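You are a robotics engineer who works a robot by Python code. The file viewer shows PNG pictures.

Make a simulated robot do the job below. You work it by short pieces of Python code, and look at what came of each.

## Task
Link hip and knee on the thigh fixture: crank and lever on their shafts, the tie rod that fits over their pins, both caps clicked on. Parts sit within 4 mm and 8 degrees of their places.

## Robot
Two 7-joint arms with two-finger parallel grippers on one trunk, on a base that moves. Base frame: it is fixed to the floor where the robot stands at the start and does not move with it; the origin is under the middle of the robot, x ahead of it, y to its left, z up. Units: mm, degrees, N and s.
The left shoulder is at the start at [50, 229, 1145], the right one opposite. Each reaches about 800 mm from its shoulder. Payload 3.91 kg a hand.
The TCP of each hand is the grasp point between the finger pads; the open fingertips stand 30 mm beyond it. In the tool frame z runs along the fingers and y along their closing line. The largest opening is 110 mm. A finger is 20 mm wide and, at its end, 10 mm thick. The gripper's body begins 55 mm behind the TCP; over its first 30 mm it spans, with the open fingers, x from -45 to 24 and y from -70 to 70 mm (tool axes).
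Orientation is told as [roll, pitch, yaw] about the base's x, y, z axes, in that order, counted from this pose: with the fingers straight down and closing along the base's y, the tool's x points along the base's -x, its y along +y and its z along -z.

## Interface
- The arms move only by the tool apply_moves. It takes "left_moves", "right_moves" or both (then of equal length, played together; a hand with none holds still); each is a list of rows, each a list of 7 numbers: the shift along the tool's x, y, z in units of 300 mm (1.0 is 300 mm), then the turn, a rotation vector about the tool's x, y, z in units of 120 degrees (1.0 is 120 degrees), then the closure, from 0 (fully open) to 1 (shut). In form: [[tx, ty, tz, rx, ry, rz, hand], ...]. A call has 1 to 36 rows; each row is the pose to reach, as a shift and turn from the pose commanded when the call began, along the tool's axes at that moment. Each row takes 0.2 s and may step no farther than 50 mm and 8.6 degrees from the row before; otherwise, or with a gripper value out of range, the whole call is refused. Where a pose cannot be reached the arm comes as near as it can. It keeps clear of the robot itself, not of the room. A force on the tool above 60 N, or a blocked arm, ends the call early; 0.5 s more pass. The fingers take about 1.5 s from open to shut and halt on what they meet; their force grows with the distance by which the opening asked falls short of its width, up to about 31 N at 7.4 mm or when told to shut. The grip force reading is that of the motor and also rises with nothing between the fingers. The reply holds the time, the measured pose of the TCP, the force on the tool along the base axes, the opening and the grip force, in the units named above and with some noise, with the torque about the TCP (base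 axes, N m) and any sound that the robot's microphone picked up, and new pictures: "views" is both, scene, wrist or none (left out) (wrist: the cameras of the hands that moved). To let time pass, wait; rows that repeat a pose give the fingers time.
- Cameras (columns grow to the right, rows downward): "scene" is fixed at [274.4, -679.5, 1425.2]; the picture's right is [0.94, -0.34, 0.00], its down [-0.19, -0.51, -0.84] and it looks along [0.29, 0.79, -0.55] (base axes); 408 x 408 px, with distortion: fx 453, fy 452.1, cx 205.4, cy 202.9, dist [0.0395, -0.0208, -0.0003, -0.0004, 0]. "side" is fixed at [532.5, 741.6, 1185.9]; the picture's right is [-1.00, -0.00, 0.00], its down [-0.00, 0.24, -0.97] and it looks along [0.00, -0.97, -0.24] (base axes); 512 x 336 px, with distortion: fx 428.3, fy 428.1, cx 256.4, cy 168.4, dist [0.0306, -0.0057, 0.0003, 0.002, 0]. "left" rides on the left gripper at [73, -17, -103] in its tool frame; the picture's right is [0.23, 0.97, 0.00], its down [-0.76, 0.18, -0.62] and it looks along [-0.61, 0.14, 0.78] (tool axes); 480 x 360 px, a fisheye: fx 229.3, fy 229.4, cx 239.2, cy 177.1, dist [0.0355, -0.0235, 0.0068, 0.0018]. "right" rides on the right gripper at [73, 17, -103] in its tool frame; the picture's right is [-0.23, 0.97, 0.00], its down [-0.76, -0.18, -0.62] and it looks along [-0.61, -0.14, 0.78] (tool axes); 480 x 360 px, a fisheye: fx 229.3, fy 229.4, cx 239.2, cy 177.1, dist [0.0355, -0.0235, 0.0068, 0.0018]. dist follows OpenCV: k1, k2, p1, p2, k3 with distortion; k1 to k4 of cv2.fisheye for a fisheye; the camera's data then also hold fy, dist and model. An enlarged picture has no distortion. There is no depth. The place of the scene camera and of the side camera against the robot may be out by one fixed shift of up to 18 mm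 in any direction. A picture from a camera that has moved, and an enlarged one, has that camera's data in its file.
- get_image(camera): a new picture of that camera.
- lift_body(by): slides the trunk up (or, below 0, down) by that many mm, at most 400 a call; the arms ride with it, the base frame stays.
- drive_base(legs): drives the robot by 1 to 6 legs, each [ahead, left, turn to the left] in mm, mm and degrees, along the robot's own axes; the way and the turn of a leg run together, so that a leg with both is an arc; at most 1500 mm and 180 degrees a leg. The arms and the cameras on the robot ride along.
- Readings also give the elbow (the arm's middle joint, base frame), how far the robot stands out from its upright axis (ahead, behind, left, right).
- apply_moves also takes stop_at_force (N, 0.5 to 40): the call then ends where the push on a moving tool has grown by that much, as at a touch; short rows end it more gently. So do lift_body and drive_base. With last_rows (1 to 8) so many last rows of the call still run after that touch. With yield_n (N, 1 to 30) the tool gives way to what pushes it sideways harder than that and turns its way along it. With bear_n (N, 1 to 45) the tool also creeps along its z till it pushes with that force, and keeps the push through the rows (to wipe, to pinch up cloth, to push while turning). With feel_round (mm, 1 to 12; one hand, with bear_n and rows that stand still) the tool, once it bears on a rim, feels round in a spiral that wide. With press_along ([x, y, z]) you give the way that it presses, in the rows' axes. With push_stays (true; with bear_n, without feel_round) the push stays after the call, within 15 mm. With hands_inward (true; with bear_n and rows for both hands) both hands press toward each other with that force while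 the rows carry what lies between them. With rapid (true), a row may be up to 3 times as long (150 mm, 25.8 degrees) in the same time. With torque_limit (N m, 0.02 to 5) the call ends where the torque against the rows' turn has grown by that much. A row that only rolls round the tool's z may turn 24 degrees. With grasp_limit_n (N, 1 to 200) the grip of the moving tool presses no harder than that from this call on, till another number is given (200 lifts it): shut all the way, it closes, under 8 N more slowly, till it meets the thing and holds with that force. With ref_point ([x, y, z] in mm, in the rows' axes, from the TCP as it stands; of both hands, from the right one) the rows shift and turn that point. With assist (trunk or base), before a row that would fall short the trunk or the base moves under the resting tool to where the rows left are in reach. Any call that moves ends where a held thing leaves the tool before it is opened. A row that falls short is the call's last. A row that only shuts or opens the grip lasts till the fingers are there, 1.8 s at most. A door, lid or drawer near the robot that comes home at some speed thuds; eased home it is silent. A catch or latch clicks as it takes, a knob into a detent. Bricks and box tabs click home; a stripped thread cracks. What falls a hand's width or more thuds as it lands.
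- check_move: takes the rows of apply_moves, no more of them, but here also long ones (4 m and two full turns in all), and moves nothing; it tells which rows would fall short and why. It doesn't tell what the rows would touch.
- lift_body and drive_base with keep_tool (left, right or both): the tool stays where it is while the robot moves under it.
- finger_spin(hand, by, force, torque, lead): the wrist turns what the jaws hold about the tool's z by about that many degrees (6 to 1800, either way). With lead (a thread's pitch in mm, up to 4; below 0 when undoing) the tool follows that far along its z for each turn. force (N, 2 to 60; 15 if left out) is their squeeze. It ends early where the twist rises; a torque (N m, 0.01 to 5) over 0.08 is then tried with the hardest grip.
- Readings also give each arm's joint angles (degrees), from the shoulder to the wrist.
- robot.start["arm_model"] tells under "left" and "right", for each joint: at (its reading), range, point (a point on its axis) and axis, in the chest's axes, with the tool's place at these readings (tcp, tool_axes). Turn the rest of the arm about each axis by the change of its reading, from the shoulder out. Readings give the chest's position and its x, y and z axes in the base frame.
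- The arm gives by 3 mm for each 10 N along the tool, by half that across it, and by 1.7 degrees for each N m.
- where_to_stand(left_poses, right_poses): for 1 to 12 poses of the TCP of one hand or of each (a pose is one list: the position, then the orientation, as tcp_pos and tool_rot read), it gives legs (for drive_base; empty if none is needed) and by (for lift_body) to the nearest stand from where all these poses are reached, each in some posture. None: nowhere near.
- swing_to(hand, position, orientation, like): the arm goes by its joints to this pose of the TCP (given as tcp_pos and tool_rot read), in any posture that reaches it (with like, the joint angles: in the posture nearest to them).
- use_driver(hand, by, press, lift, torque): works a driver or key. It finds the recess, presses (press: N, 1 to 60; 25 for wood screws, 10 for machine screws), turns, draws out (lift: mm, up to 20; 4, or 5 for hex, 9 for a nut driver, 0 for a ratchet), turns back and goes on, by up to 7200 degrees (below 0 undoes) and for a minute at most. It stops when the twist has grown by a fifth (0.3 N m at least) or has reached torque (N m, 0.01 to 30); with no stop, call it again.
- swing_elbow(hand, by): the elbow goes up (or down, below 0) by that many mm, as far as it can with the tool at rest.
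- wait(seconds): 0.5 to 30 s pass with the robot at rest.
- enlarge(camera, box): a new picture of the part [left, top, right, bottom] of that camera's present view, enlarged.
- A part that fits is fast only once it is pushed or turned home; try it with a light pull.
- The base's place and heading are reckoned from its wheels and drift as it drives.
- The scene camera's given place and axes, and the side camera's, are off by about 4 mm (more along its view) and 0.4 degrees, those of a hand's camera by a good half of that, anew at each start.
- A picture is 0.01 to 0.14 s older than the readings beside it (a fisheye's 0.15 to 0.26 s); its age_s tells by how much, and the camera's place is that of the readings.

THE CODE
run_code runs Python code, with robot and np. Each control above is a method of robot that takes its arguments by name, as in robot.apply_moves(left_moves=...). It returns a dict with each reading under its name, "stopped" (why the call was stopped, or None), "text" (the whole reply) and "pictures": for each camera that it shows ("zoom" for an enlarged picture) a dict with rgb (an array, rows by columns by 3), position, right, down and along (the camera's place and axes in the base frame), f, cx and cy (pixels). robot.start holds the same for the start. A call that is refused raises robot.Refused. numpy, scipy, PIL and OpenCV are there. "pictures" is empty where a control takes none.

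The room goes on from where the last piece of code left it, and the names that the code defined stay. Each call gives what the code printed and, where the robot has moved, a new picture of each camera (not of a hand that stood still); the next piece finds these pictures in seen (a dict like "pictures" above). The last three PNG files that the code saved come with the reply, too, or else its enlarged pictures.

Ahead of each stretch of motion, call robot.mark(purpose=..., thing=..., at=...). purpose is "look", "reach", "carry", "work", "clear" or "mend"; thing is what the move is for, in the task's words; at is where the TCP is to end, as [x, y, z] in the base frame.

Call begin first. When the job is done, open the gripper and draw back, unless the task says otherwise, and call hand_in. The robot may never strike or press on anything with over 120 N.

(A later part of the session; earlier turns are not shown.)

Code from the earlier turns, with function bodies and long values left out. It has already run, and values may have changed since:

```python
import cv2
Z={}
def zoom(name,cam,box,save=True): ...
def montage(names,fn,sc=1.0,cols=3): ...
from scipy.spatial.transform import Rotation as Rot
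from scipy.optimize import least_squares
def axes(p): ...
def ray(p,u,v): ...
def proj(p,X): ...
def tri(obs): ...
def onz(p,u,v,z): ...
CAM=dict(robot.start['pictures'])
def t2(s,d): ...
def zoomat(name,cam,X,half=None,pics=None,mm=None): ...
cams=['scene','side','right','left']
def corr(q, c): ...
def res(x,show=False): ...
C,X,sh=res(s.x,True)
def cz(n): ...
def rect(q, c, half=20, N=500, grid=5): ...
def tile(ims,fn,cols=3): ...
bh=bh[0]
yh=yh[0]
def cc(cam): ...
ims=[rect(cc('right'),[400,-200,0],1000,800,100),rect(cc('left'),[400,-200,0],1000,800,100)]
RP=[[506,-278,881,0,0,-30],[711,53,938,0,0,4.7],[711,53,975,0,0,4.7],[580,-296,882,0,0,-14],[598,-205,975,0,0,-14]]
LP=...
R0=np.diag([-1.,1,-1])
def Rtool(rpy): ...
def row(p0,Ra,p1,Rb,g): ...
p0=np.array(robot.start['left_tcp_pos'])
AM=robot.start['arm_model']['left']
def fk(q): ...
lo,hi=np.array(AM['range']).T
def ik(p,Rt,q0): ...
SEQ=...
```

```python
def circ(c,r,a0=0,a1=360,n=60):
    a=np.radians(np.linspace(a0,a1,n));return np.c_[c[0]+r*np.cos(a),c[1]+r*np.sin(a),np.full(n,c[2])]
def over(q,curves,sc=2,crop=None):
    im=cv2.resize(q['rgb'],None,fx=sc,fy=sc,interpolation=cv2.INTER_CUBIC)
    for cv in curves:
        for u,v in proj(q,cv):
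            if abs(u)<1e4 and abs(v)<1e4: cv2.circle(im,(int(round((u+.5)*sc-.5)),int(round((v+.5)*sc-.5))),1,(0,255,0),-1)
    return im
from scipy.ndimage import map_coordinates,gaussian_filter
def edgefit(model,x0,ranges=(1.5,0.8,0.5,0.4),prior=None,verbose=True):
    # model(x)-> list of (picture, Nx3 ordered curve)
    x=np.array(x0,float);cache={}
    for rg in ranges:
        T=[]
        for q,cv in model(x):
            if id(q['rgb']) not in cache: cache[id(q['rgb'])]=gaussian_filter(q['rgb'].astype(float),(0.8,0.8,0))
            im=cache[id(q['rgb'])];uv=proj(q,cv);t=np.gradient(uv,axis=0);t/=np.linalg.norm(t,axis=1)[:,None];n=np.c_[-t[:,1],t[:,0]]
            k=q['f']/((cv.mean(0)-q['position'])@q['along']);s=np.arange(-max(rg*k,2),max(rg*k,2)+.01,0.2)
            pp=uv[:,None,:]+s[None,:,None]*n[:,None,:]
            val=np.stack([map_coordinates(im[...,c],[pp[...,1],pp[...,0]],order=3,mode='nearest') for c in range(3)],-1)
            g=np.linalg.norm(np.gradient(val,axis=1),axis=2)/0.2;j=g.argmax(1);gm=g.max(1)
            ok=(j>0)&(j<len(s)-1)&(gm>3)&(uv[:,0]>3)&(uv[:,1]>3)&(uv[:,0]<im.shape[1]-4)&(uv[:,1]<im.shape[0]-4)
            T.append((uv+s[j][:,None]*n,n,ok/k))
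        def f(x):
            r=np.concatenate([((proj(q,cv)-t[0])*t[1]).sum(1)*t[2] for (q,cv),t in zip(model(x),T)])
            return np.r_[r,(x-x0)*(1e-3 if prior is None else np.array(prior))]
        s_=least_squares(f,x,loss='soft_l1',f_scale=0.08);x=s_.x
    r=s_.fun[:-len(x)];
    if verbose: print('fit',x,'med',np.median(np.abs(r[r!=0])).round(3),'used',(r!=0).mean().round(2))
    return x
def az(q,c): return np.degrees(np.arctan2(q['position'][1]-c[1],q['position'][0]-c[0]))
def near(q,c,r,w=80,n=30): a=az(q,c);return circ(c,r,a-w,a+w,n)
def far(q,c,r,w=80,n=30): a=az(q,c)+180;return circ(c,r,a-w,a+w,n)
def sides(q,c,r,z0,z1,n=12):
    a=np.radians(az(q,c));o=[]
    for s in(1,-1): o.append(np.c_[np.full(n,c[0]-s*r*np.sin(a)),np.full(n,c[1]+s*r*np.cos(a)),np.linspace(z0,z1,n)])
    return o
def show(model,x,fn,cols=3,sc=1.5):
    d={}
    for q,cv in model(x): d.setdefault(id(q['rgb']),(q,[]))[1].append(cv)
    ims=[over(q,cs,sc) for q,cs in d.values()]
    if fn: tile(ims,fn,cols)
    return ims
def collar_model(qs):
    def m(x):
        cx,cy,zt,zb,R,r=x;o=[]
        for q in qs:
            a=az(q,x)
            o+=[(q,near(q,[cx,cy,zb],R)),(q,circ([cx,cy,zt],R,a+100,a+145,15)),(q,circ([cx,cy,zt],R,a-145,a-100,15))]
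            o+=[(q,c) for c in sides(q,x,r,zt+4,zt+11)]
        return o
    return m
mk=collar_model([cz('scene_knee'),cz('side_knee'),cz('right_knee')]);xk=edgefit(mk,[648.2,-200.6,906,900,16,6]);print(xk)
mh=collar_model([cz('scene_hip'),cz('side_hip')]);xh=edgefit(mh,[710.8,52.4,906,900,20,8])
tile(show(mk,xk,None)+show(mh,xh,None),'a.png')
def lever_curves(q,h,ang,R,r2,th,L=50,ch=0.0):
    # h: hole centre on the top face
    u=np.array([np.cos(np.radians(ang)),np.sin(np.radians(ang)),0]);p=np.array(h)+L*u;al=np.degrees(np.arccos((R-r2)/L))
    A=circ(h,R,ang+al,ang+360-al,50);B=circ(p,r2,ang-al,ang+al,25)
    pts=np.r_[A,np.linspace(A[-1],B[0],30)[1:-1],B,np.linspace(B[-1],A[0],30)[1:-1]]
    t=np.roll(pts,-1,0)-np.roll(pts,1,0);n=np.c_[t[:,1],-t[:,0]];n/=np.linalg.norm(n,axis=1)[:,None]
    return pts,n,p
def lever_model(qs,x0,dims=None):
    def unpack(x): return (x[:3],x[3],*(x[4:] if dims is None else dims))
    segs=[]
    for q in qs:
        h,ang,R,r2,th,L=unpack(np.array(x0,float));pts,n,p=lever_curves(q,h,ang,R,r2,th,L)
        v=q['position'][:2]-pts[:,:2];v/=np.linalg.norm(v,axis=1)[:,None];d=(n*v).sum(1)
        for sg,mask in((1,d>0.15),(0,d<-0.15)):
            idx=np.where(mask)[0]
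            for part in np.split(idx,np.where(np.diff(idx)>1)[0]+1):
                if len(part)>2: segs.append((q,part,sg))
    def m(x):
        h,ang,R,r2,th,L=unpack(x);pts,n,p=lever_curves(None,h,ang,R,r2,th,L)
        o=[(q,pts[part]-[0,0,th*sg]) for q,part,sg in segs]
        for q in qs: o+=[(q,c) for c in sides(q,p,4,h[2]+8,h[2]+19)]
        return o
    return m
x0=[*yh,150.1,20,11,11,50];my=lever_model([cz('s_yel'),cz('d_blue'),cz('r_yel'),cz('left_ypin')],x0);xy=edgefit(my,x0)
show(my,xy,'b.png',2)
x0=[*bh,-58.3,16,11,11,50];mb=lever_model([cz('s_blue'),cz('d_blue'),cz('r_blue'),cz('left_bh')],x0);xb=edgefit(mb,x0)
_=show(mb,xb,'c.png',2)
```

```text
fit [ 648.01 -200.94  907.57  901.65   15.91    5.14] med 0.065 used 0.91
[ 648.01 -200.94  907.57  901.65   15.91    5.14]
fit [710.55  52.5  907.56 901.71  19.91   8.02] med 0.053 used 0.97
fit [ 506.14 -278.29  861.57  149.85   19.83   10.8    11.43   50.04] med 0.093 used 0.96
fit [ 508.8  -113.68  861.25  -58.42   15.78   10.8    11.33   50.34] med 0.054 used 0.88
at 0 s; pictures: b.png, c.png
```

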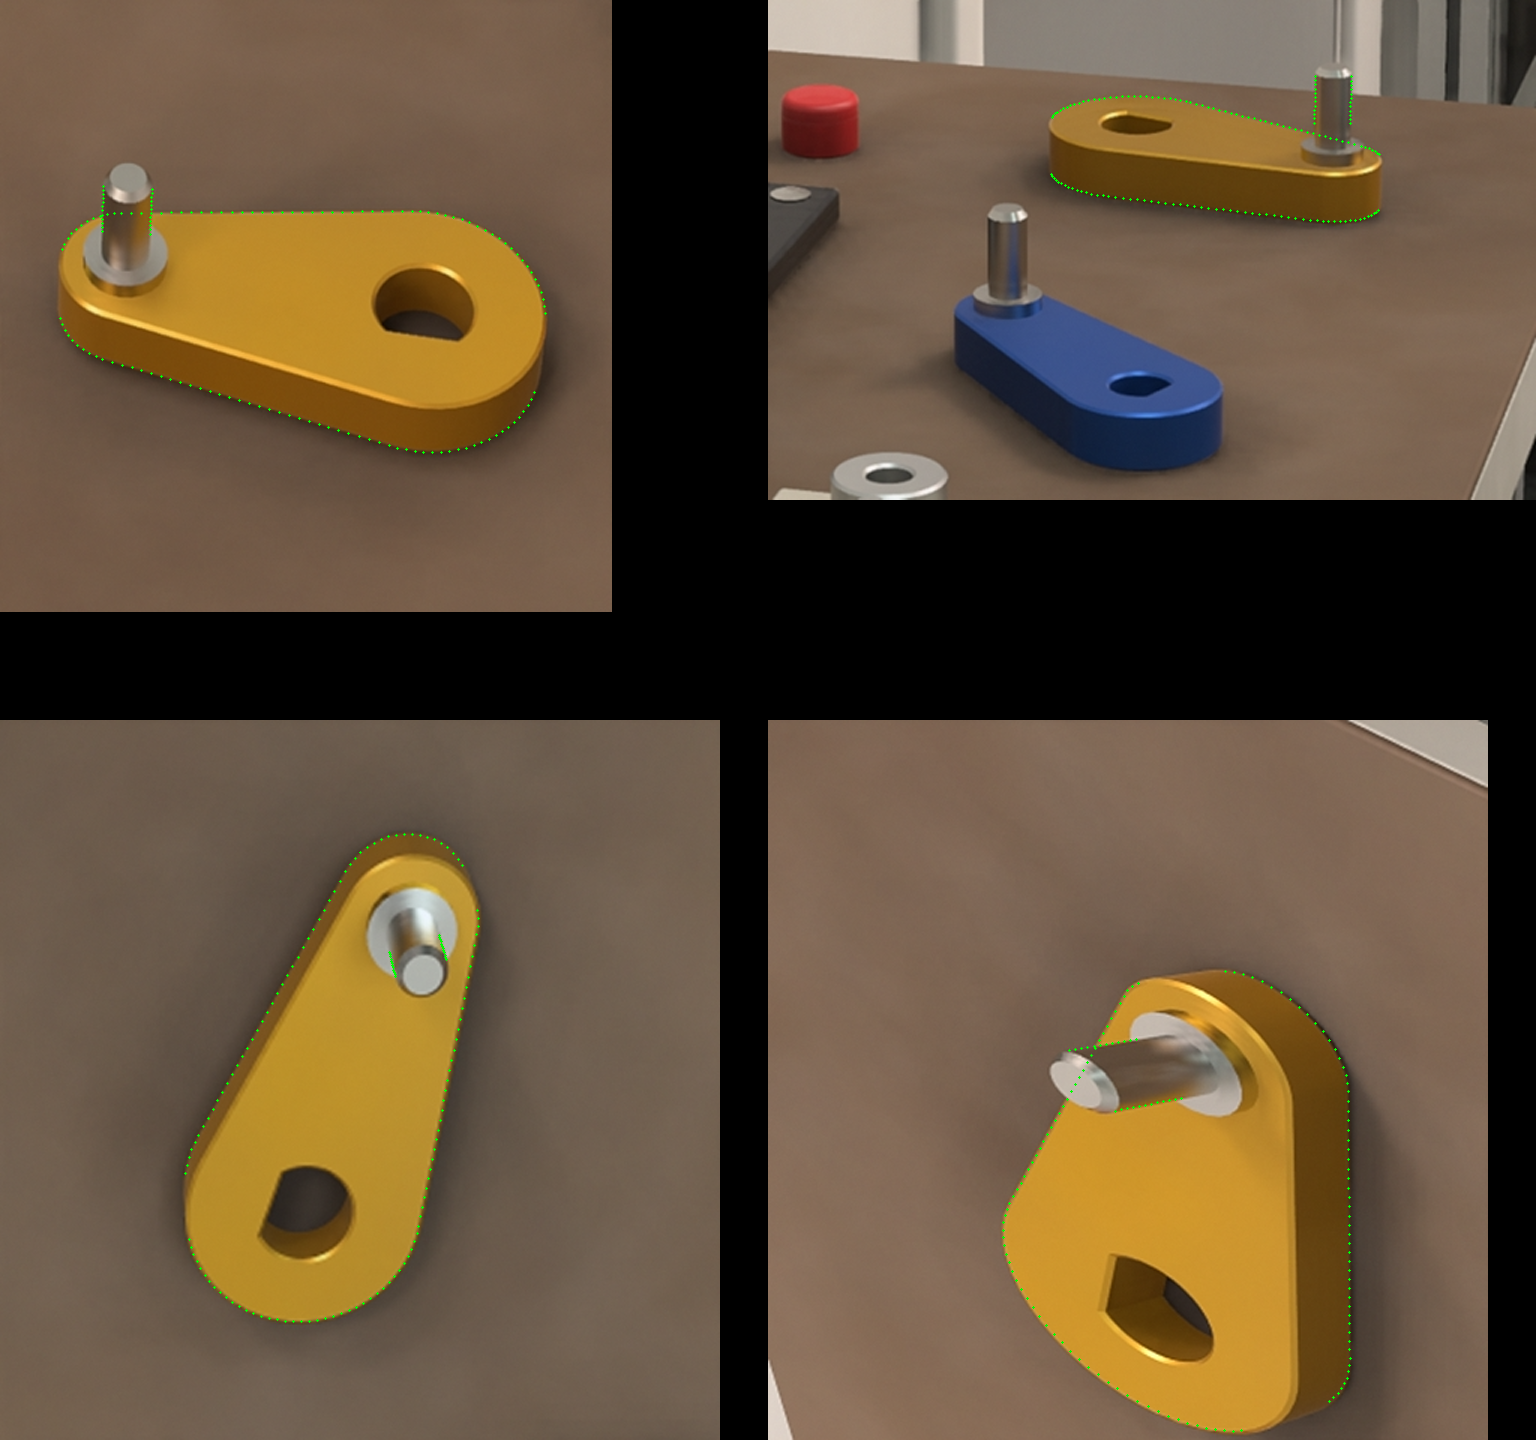

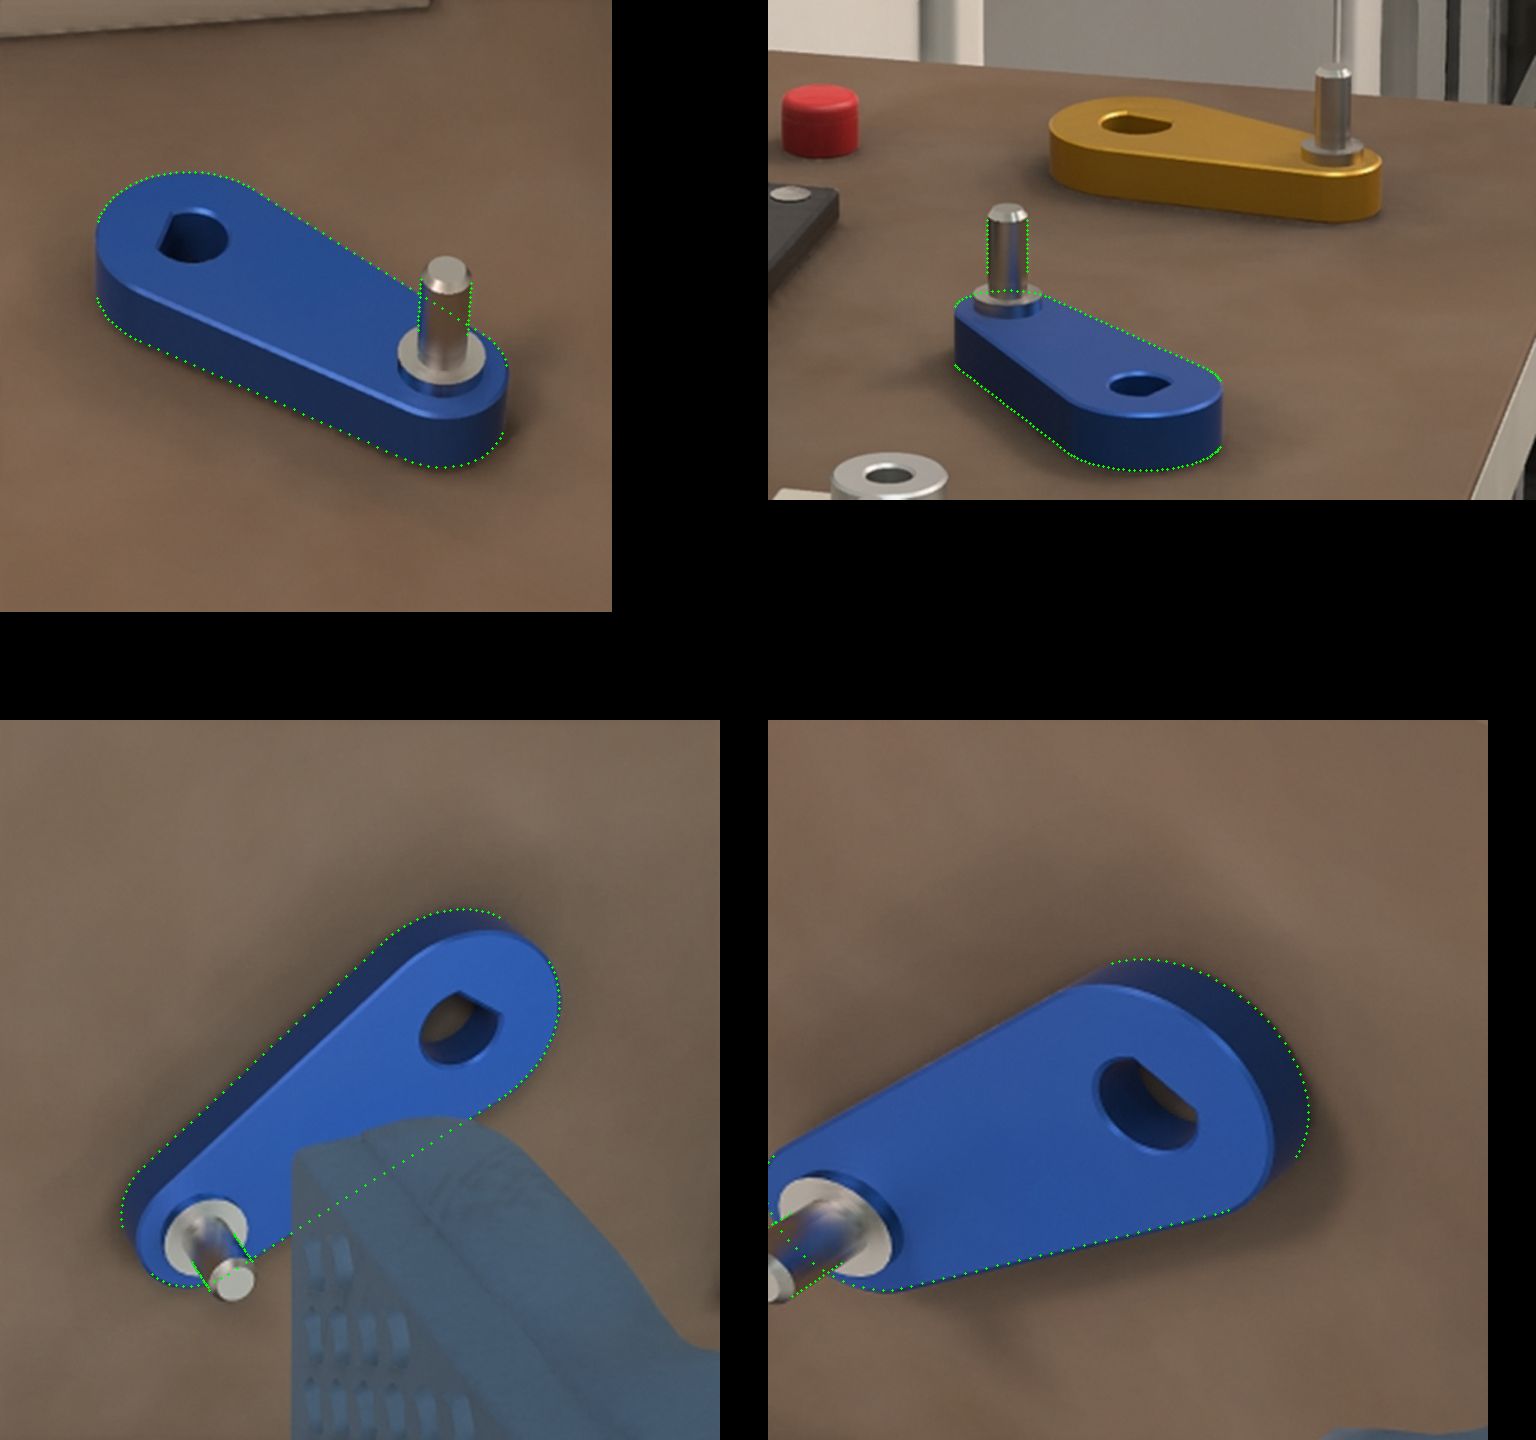

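```python
def cyl_model(qs,dims=None):
    def m(x):
        cx,cy,zt=x[:3];R,h=x[3:] if dims is None else dims;o=[]
        for q in qs:
            o+=[(q,near(q,[cx,cy,zt-h],R)),(q,far(q,[cx,cy,zt],R))]+[(q,c) for c in sides(q,x,R,zt-h+2,zt-2,6)]
        return o
    return m
xA=edgefit(cyl_model([cz(c+'_capA') for c in cams]),[*X['capA']-[0,0,.5],9,11])
xB=edgefit(cyl_model([cz(c+'_capB') for c in cams[:3]]),[*X['capB']-[0,0,.5],9,11])
xL=edgefit(cyl_model([cz(c+'_L1') for c in cams[:3]]),[*X['L1'],11,10])
def brief(r):
    print({k:r[k] for k in r if k in('stopped','time','robot x, y, heading','chest position') or (k.startswith('left_'))})
    for ln in r['text'].split('\n'):
        if not ln.startswith(('left_','right_','time','trunk','robot x','stands','chest')): print('  >',ln)
robot.mark(purpose='reach',thing='crank',at=[506,-278,882])
r=robot.drive_base(legs=[[100,-27,-40]]);print(r['text'])
```

```text
fit [ 579.79 -296.1   861.97    8.85   11.97] med 0.127 used 0.96
fit [726.09 190.27 861.97   8.87  11.77] med 0.095 used 0.95
fit [555.68 -43.88 871.17  10.54   9.26] med 0.138 used 0.85
time: 2.3
left_tcp_pos: [457.7, -235.5, 1123.5]
left_tool_rot: [0.0, 0.0, -39.8]
left_force: [-0.6, 0.1, -0.2]
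left_wrist_torque: [0.0, 0.04, 0.0]
left_gripper_width: 110.2
left_gripper_force: 0.0
left_joint angles: [104.5, 31.3, -76.4, 102.8, -72.5, 107.3, -104.3]
left_elbow: [565.3, 26.9, 1217.9]
right_tcp_pos: [197.9, -522.0, 1191.9]
right_tool_rot: [0.0, 0.0, -39.8]
right_force: [0.0, 0.0, 1.2]
right_wrist_torque: [0.03, -0.02, 0.0]
right_gripper_width: 110.1
right_gripper_force: 0.0
right_joint angles: [-16.9, 134.5, 36.9, 102.1, -46.1, 91.8, -145.8]
right_elbow: [-101.5, -478.1, 1356.5]
trunk travel left (down, up): [-365.0, 138.0]
robot x, y, heading: [82.7, -54.4, -39.6]
stands out: [449.0, 295.0, 437.0, 516.0]
chest position: [82.3, -54.8, 1145.1]
chest axes: [[0.768, -0.6405, 0.0002], [0.6405, 0.768, -0.0004], [0.0001, 0.0004, 1.0]]
at 2 s; pictures: scene, right, left, side
```

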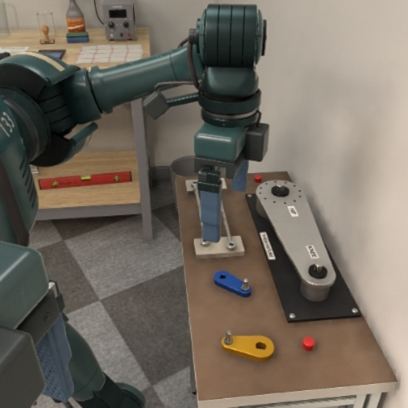

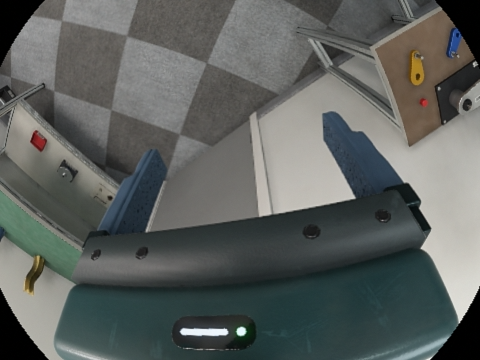

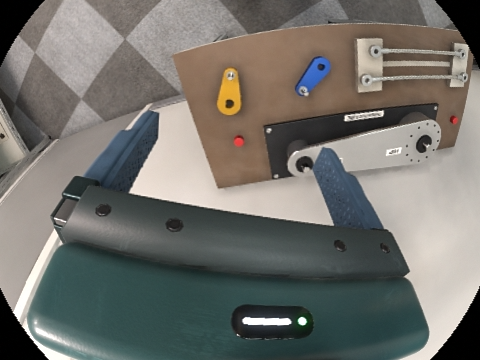

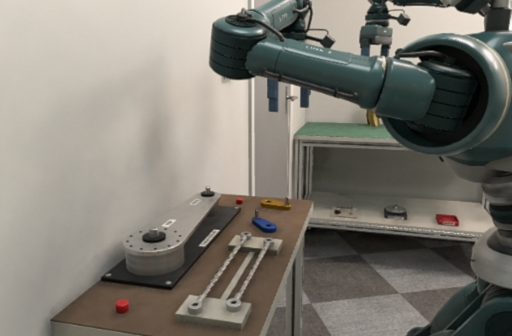

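```python
last=r
def cur(cam): return robot.get_image(camera=cam)['pictures'][cam]
L0=cur('left');print(L0['position'],cur('scene')['position'],cur('side')['position'])
KNEE=np.array([648.05,-200.9,907.6]);HIP=np.array([710.55,52.5,907.6])
W=dict(X);W['yh']=xy[:3]+[-15,9,0];W['bh']=xb[:3]+[11,-18,0]
for k in ['yh','bh','capA','capB','L1','L2','S1','hip','knee']: zoomat('l1_'+k,'left',W[k],mm=50 if k in('yh','bh') else 28,pics={'left':L0})
montage(['l1_'+k for k in['yh','bh','capA','capB','L1','L2','hip','knee']],'m1.png',0.8,4)
tcp=np.array(last['left_tcp_pos']);Rt=Rtool(last['left_tool_rot'])
for s_ in(1,-1):
    tip=tcp+Rt@[0,s_*58,22]
    for cam in('scene','side'): zoomat(f'{cam}_tip{s_}',cam,tip,mm=25)
    zoomat(f'left_tip{s_}','left',tip,mm=22,pics={'left':L0})
montage([f'{c}_tip{s_}' for s_ in(1,-1) for c in('scene','side','left')],'m2.png',1,3)
```

```text
[ 392.4 -201.8 1228. ] [ 274.4 -679.5 1425.2] [ 532.5  741.6 1185.9]
at 2 s; pictures: m1.png, m2.png
```

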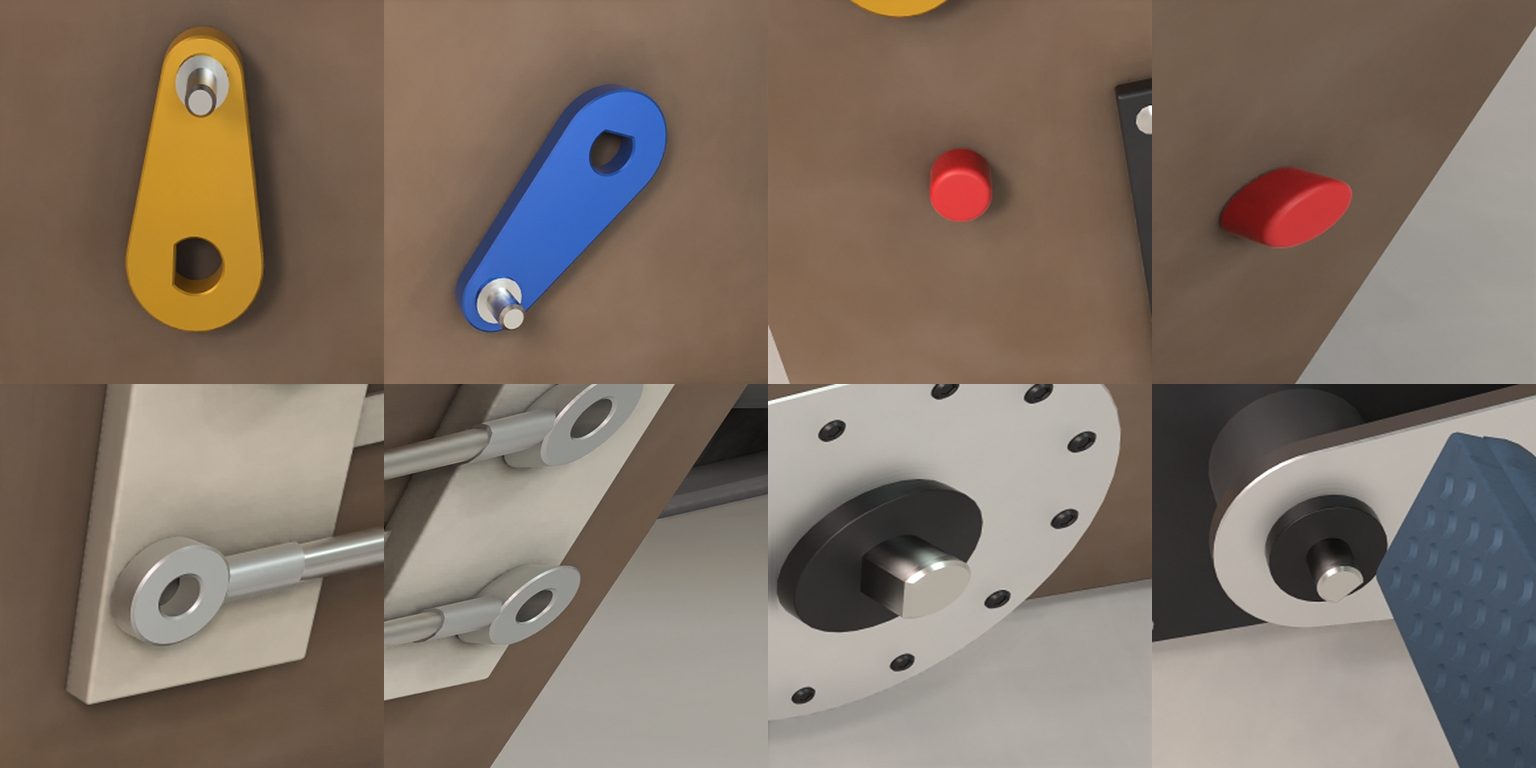

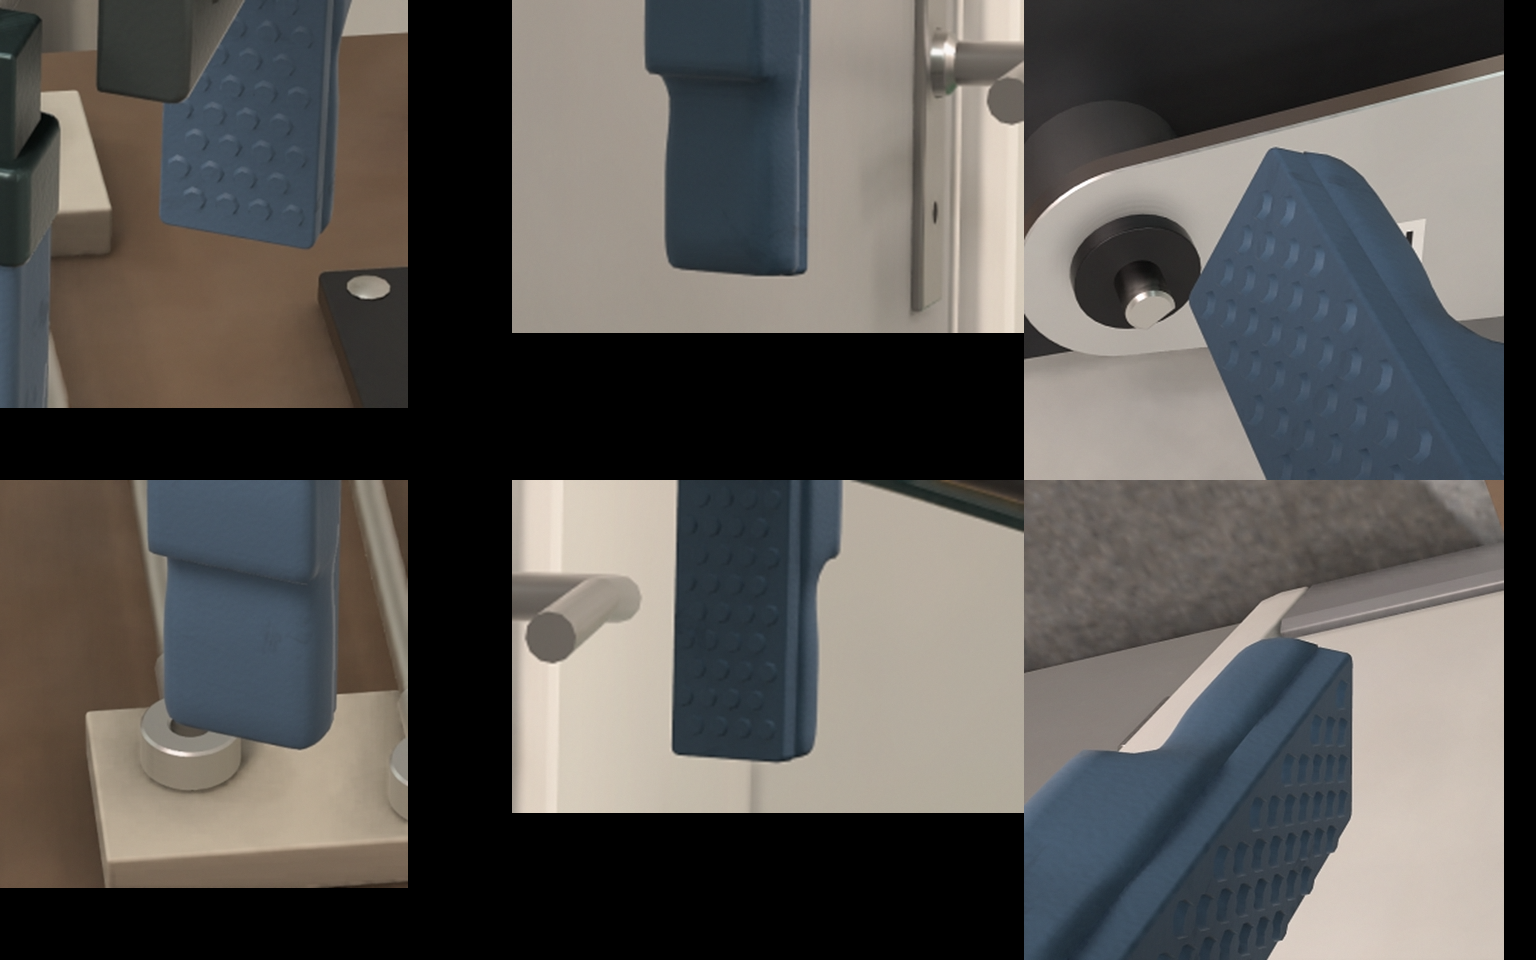

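```python
DY=list(xy[4:]);DB=list(xb[4:])
def locate(items,c0,ranges=(4,2,1,0.6,0.4),prior=None):
    # items: list of (picture, fn(q)->list of (q,curve)); solves the 6-dof camera correction
    base=[(q,[cv for _,cv in fn(corr(q,c0))]) for q,fn in items]
    def m(c):
        o=[]
        for q,cs in base:
            qq=corr(q,c);o+=[(qq,cv) for cv in cs]
        return o
    return edgefit(m,c0,ranges,prior),m
fY=lambda x:(lambda q:lever_model([q],x[:4],DY)(np.array(x[:4])))
fB=lambda x:(lambda q:lever_model([q],x[:4],DB)(np.array(x[:4])))
fC=lambda x:(lambda q:cyl_model([q])(x))
fH=lambda q:collar_model([q])(xh)[:3]
fK=lambda q:collar_model([q])(xk)[:3]
c1,m=locate([(Z['l1_yh'],fY(xy)),(Z['l1_bh'],fB(xb)),(Z['l1_capA'],fC(xA)),(Z['l1_capB'],fC(xB)),(Z['l1_hip'],fH),(Z['l1_knee'],fK)],C['left'])
show(m,c1,'a.png',3,1)
print(c1,C['left'])
TO=[(cz('scene_tip1'),(10,55,30),(159,220)),(cz('scene_tip1'),(-10,55,30),(314,249)),(cz('side_tip1'),(10,55,30),(295,272)),(cz('side_tip-1'),(-10,-55,30),(160,274)),(cz('side_tip-1'),(10,-55,30),(271,282)),
(corr(Z['left_tip1'],c1),(10,55,30),(249,147)),(corr(Z['left_tip1'],c1),(-10,55,30),(164,297)),(corr(Z['left_tip-1'],c1),(10,-55,30),(328,174)),(corr(Z['left_tip-1'],c1),(-10,-55,30),(328,340))]
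def ft(x,TO):
    Rr=Rtool([0,0,x[3]]);o=[]
    for q,pt,uv in TO:
        P=x[:3]+Rr@pt;o+=list((proj(q,P)[0]-uv)*((P-q['position'])@q['along'])/q['f'])
    return np.array(o)
for T_ in(TO,TO[:5],TO[5:]):
    s=least_squares(ft,[*tcp,-39.8],args=(T_,));print(s.x,s.x-[*tcp,-39.8],s.fun)
tile([rect(corr(Z['l1_knee'],c1),KNEE+[0,0,14],12.5),rect(corr(Z['l1_hip'],c1),HIP+[0,0,14],12.5),rect(corr(Z['l1_bh'],c1),xb[:3],12.5),rect(corr(Z['l1_yh'],c1),xy[:3],12.5)],'b.png',2)
```

```text
fit [-3.69  3.49  1.72  0.64  0.61 -0.19] med 0.101 used 0.95
[-3.69  3.49  1.72  0.64  0.61 -0.19] [-0.3  -0.6  -0.81  0.14  0.21 -0.07]
[ 460.78 -236.75 1125.14  -39.32] [ 3.08 -1.25  1.64  0.48] [ 0.65  0.79  0.79  0.68  0.3  -1.55 -1.26 -1.49 -1.12 -1.49 -0.7  -1.73 -0.75 -0.78  0.99 -1.34  0.85 -1.08]
[ 460.63 -233.15 1124.05  -40.2 ] [ 2.93  2.35  0.55 -0.4 ] [-0.06  0.04 -0.11  0.06 -0.16 -0.11 -0.02 -0.01  0.01  0.03]
[ 460.72 -236.86 1127.67  -39.17] [ 3.02 -1.36  4.17  0.63] [-0.01 -0.59 -0.12  0.58  0.1  -0.25  0.02  0.26]
at 2 s; pictures: a.png, b.png
```

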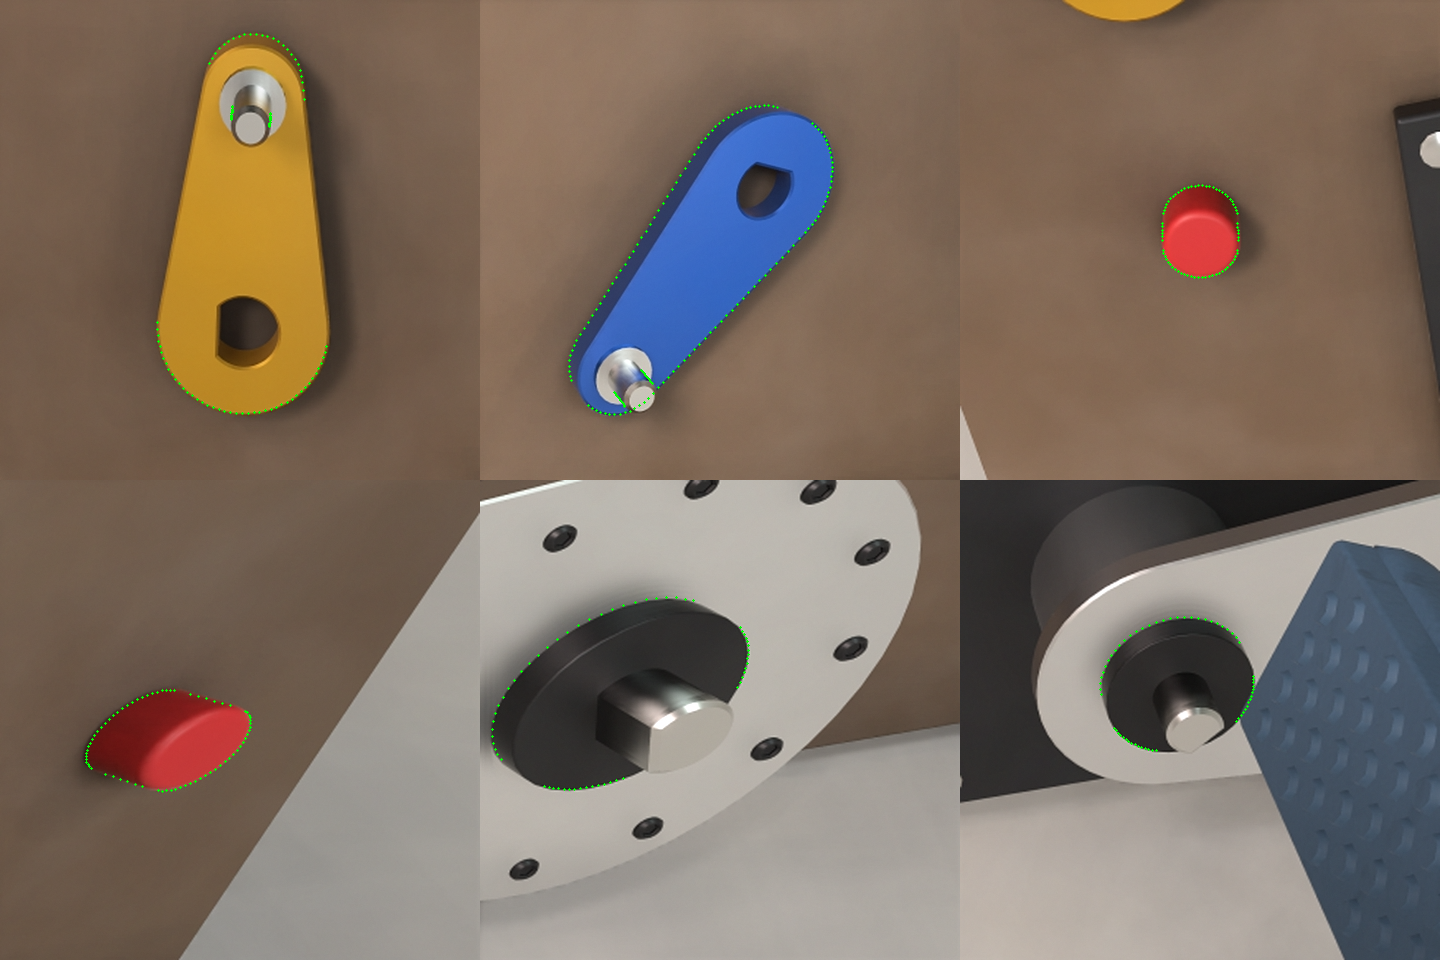

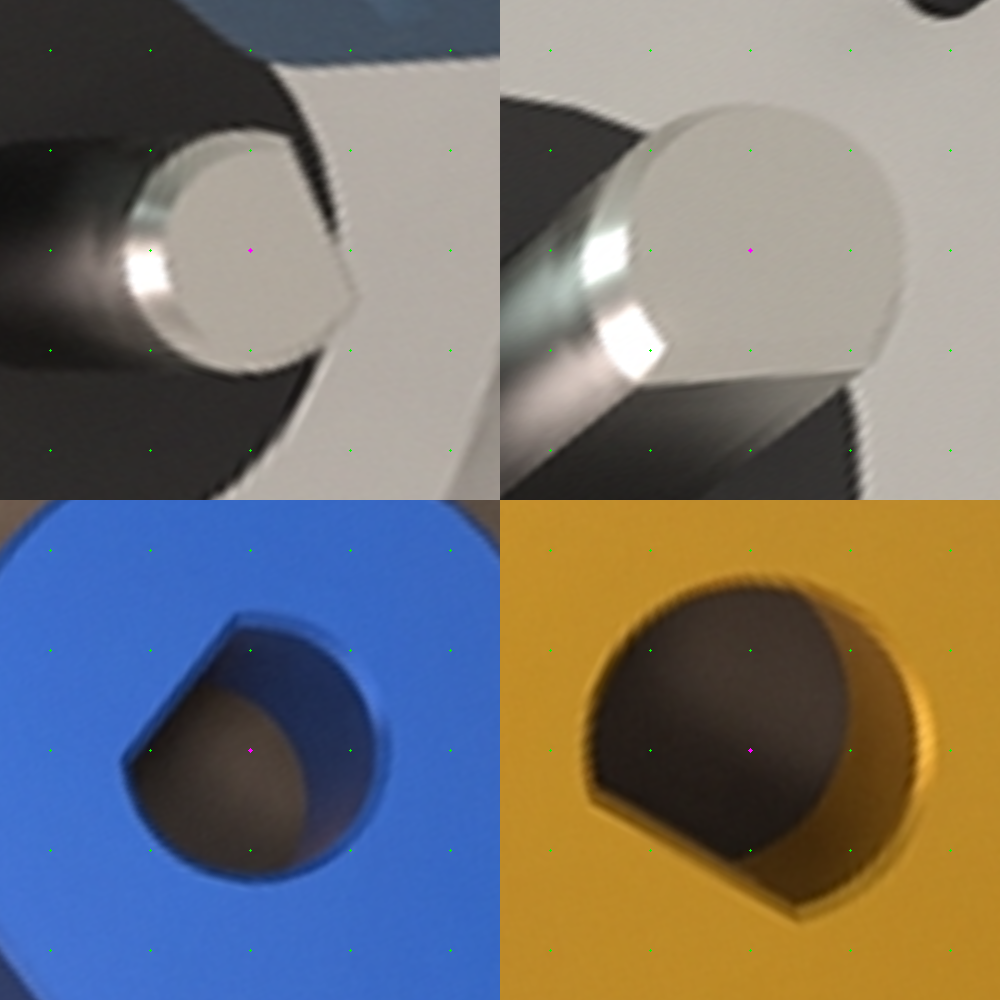

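```python
CMD=dict(p=np.array([457.7,-235.5,1123.5]),R=Rtool([0,0,-39.75]),g=0.0)
OFF=np.array([3.0,0.0,1.0])   # map = reported + OFF
from scipy.special import comb
def path(ctrl,yaw=None,g=None,n=None,yspan=(0,1),gspan=(0,1),vmax=42,R1=None):
    # Bezier path from the commanded pose through control points, eased in and out
    P=np.array([CMD['p']]+[np.array(c,float) for c in ctrl]);k=len(P)-1
    t=np.linspace(0,1,400);B=sum(comb(k,i)*(t**i*(1-t)**(k-i))[:,None]*P[i] for i in range(k+1))
    sl=np.r_[0,np.cumsum(np.linalg.norm(np.diff(B,axis=0),axis=1))]
    if R1 is None: R1=CMD['R'] if yaw is None else Rtool([0,0,yaw])
    rv=Rot.from_matrix(CMD['R'].T@R1).as_rotvec();g1=CMD['g'] if g is None else g
    if n is None: n=int(max(3,np.ceil(sl[-1]*1.5/vmax),np.ceil(np.degrees(np.linalg.norm(rv))*1.5/8.2/(yspan[1]-yspan[0]))))
    e=lambda u:(lambda w:w*w*(3-2*w))(np.clip(u,0,1))
    rows=[];pts=[]
    for i in range(1,n+1):
        u=i/n;p=np.array([np.interp(e(u)*sl[-1],sl,B[:,j]) for j in range(3)]) if sl[-1]>1e-6 else B[0]
        Rr=CMD['R']@Rot.from_rotvec(rv*e((u-yspan[0])/(yspan[1]-yspan[0]))).as_matrix()
        gg=CMD['g']+(g1-CMD['g'])*np.clip((u-gspan[0])/(gspan[1]-gspan[0]),0,1)
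        rows.append([float(a) for a in row(CMD['p'],CMD['R'],p,Rr,gg)]);pts.append(p)
    return rows,dict(p=pts[-1],R=R1,g=g1),np.array(pts)
LOG=[]
def go(ctrl,opts={},**kw):
    global last
    rows,end,_=path(ctrl,**kw)
    last=robot.apply_moves(left_moves=rows,**opts);CMD.update(end);brief(last);print('cmd',CMD['p'],'meas-cmd',np.array(last['left_tcp_pos'])-CMD['p']);LOG.append((dict(CMD),last))
    return last
tgt=np.array([xy[0],xy[1],903])-OFF
rows,_,pts=path([tgt+[0,0,90],tgt],yaw=-30.15,g=0.45)
print(len(rows),robot.check_move(left_moves=rows)['text'])
go([tgt+[0,0,90],tgt],yaw=-30.15,g=0.45)
def handshots(tag,mm=45):
    L=cur('left');c=CMD['p']+OFF-[0,0,32]
    zoomat('scene_'+tag,'scene',c,mm=mm);zoomat('side_'+tag,'side',c,mm=mm*.7);zoomat('left_'+tag,'left',c+CMD['R']@[15,0,0],mm=mm*1.2,pics={'left':L})
    return L
L=handshots('pg',50)
def padcurves(p,Rr,w):
    o=[]
    for s_ in(1,-1):
        cs=[p+Rr@[a,s_*w/2,b] for a,b in[(10,10),(10,30),(-10,30),(-10,10)]]
        o+=[np.linspace(cs[i],cs[i+1],15) for i in range(3)]
    return o
pc=padcurves(CMD['p']+OFF,CMD['R'],last['left_gripper_width'])
tile([over(cz('scene_pg'),pc),over(cz('side_pg'),pc)],'a.png')
```

```text
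9 every row is in reach
{'stopped': None, 'time': 4.5, 'left_tcp_pos': [504.3, -279.4, 900.6], 'left_tool_rot': [-0.1, 0.1, -30.2], 'left_force': [0.4, -0.1, 0.4], 'left_wrist_torque': [-0.02, -0.04, 0.02], 'left_gripper_width': 60.1, 'left_gripper_force': 0.2, 'left_joint angles': [87.3, 29.4, -96.3, 95.5, -92.9, 82.5, -104.0], 'left_elbow': [570.0, 11.8, 1133.3], 'robot x, y, heading': [82.8, -54.6, -39.6], 'chest position': [82.8, -56.4, 1146.5]}
  > left joints allow a turn about the tool's z of: [60.0, -270.0]
cmd [ 503.14 -278.29  902.  ] meas-cmd [ 1.16 -1.11 -1.4 ]
at 4 s; pictures: scene, left, side
```

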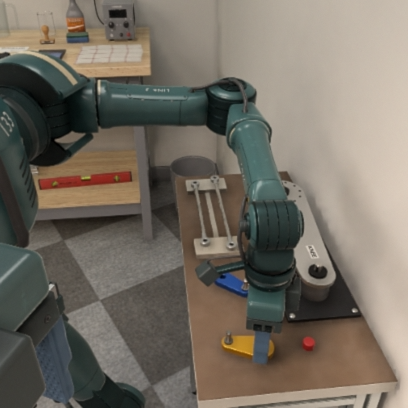

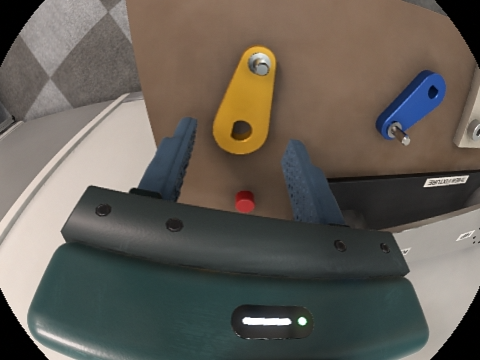

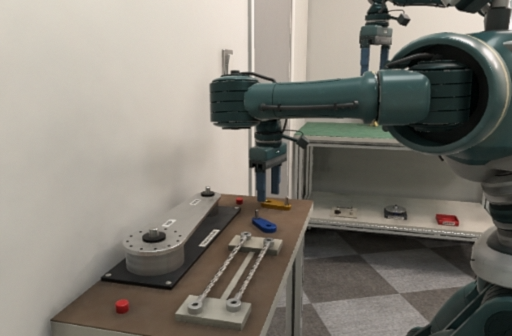

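```python
zoomat('l2_bh','left',W['bh'],mm=45,pics={'left':L});zoomat('l2_yh','left',W['yh'],mm=50,pics={'left':L});zoomat('l2_capA','left',W['capA'],mm=25,pics={'left':L})
c2,m=locate([(Z['l2_yh'],fY(xy)),(Z['l2_bh'],fB(xb)),(Z['l2_capA'],fC(xA))],c1,ranges=(4,3,2,1,0.6,0.4))
Lc=corr(L,c2);print('cam in map',Lc['position'],'reported',L['position'])
for s_ in(1,-1): zoomat(f'l2_tip{s_}','left',CMD['p']+CMD['R']@[0,s_*32,25],mm=20,pics={'left':L})
tile([over(cz('scene_pg'),pc),over(cz('side_pg'),pc)],'pg1.png')
tile(show(m,c2,None,3,1)+[Z['l2_tip1']['rgb'],Z['l2_tip-1']['rgb']],'pg2.png')
```

```text
fit [ 9.93  3.7  -1.72 -0.24 -2.78 -2.19] med 0.126 used 0.66
cam in map [ 436.98 -247.34 1008.11] reported [ 432.3 -256.3 1004.5]
at 4 s; pictures: pg2.png
```

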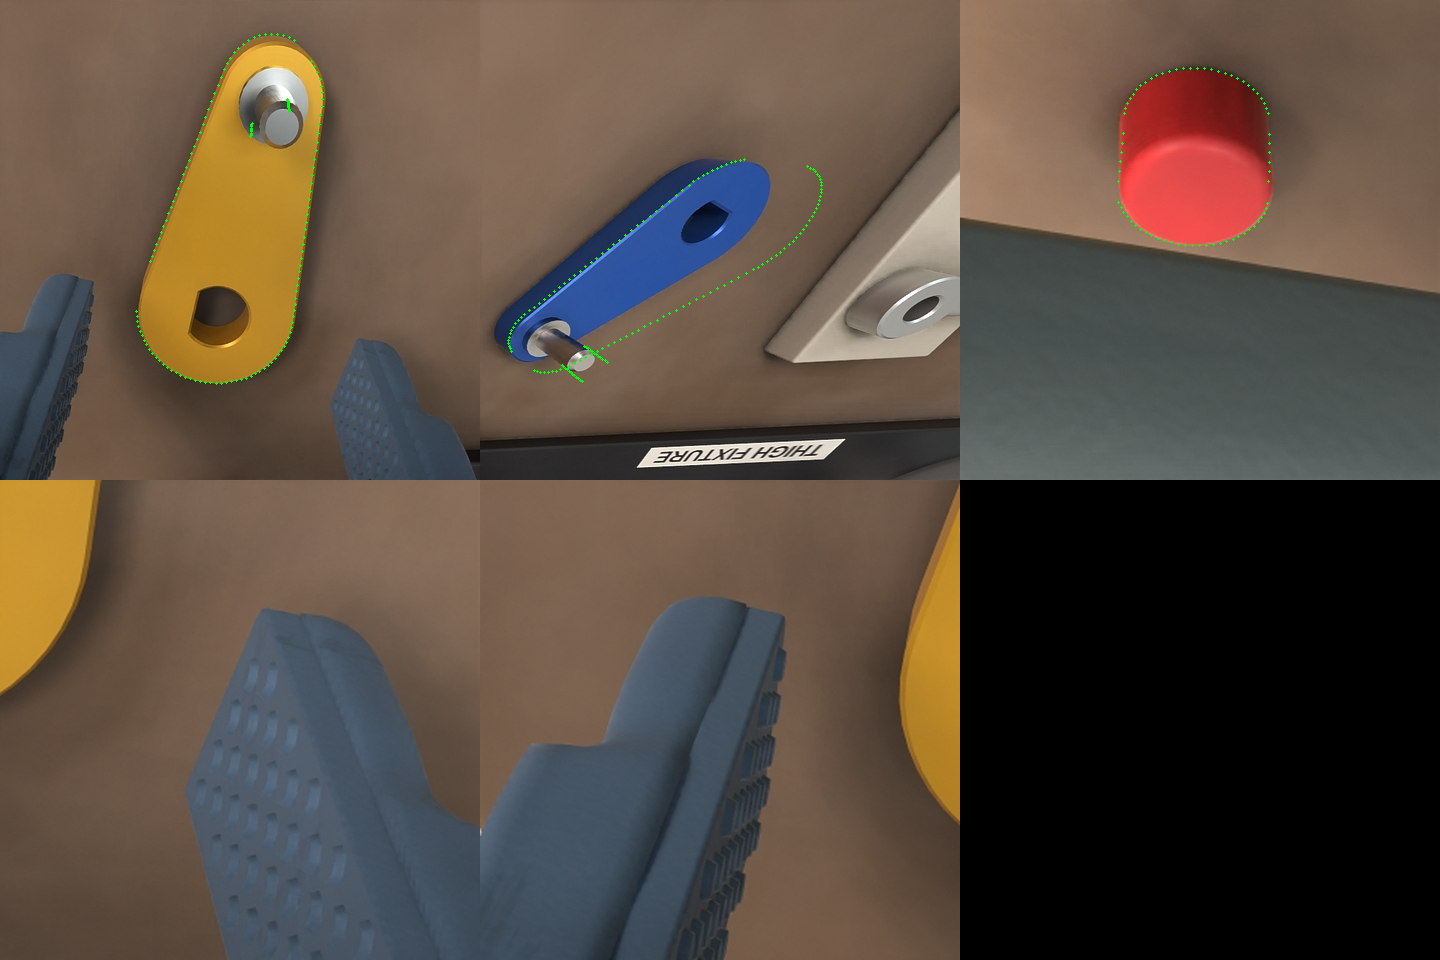

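```python
def pnp(PO,c0):
    def f(c): return np.r_[np.concatenate([(proj(corr(q,c),P)[0]-uv)*((np.array(P)-q['position'])@q['along'])/q['f'] for q,P,uv in PO]),0.01*c]
    s=least_squares(f,c0);print('pnp',s.x,s.fun[:-6]);return s.x
c2=pnp([(Z['l2_yh'],X['ypin'],(282,127)),(Z['l2_yh'],xy[:3],(219,316)),(Z['l2_bh'],X['bpin'],(103,362)),(Z['l2_bh'],xb[:3],(227,221)),(Z['l2_bh'],X['L1'],(444,309)),(Z['l2_capA'],xA[:3],(236,192))],c1)
c2,m=locate([(Z['l2_yh'],fY(xy)),(Z['l2_bh'],fB(xb)),(Z['l2_capA'],fC(xA))],c2,ranges=(0.8,0.6,0.4))
Lc=corr(L,c2);print('cam in map',Lc['position'],'reported',L['position'], 'before',corr(L0,c1)['position']-L0['position'])
w=30.05
T2=[(corr(Z['l2_tip1'],c2),(10,w,30),(263,127)),(corr(Z['l2_tip1'],c2),(-10,w,30),(185,311)),(corr(Z['l2_tip-1'],c2),(10,-w,30),(305,135))]
for q,pt,uv in T2+TO[5:]:
    pass
# pad corners in the hand camera's own frame -> hand-eye
HE=[(Z['l2_tip1'],(10,w,30),(263,127)),(Z['l2_tip1'],(-10,w,30),(185,311)),(Z['l2_tip-1'],(10,-w,30),(305,135)),(Z['left_tip1'],(10,55,30),(249,147)),(Z['left_tip1'],(-10,55,30),(164,297)),(Z['left_tip-1'],(10,-55,30),(328,174))]
A0=axes(CAM['left'])@Rtool([0.05,0,0])
def toolcam(q,c):
    d=dict(q);d['position']=np.array([73,-17,-103.]);d['right'],d['down'],d['along']=A0;return corr(d,c)
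s=least_squares(lambda c:np.r_[np.concatenate([(proj(toolcam(q,c),P)[0]-uv)*150/q['f'] for q,P,uv in HE])/0.15,c[:3]/2,c[3:]/0.2],np.zeros(6));print(s.x,s.fun);che=s.x
def toolpose(q,c):
    a=corr(q,c);b=toolcam(q,che);Rr=axes(a).T@axes(b);p=a['position']-Rr@b['position']
    return p,Rot.from_matrix(Rr@R0).as_euler('xyz',degrees=True)
print(toolpose(L,c2),toolpose(L0,c1),toolpose(CAM['left'],C['left']))
p_,e_=toolpose(L,c2)
pc=padcurves(p_,Rtool(e_),60.1)
tile([over(cz('scene_pg'),pc),over(cz('side_pg'),pc)],'pg1.png',1)
```

```text
pnp [-1.14  5.91 -3.13  0.35  0.34  0.18] [ 0.03 -0.17 -0.39  0.14  0.04 -0.06  0.04  0.2  -0.03 -0.02  0.31 -0.1 ]
fit [-1.13  6.06 -2.67  0.44  0.48  0.22] med 0.071 used 0.96
cam in map [ 434.93 -258.28 1010.36] reported [ 432.3 -256.3 1004.5] before [ 1.75 -5.    0.84]
[-1.47 -1.81  2.61 -0.27 -0.07  0.27] [-1.56 -2.45 -2.66  1.62  2.86 -0.11  1.29 -2.72  0.1   4.03 -0.39  0.03 -0.74 -0.9   1.3  -1.34 -0.37  1.36]
(array([ 505.74, -277.59,  909.52]), array([  0.11,   0.83, -29.92])) (array([ 461.  , -237.17, 1128.02]), array([  0.08,   0.81, -39.05])) (array([ 402.04,  104.68, 1127.21]), array([-0.03,  0.4 ,  0.45]))
at 4 s; pictures: pg1.png
```

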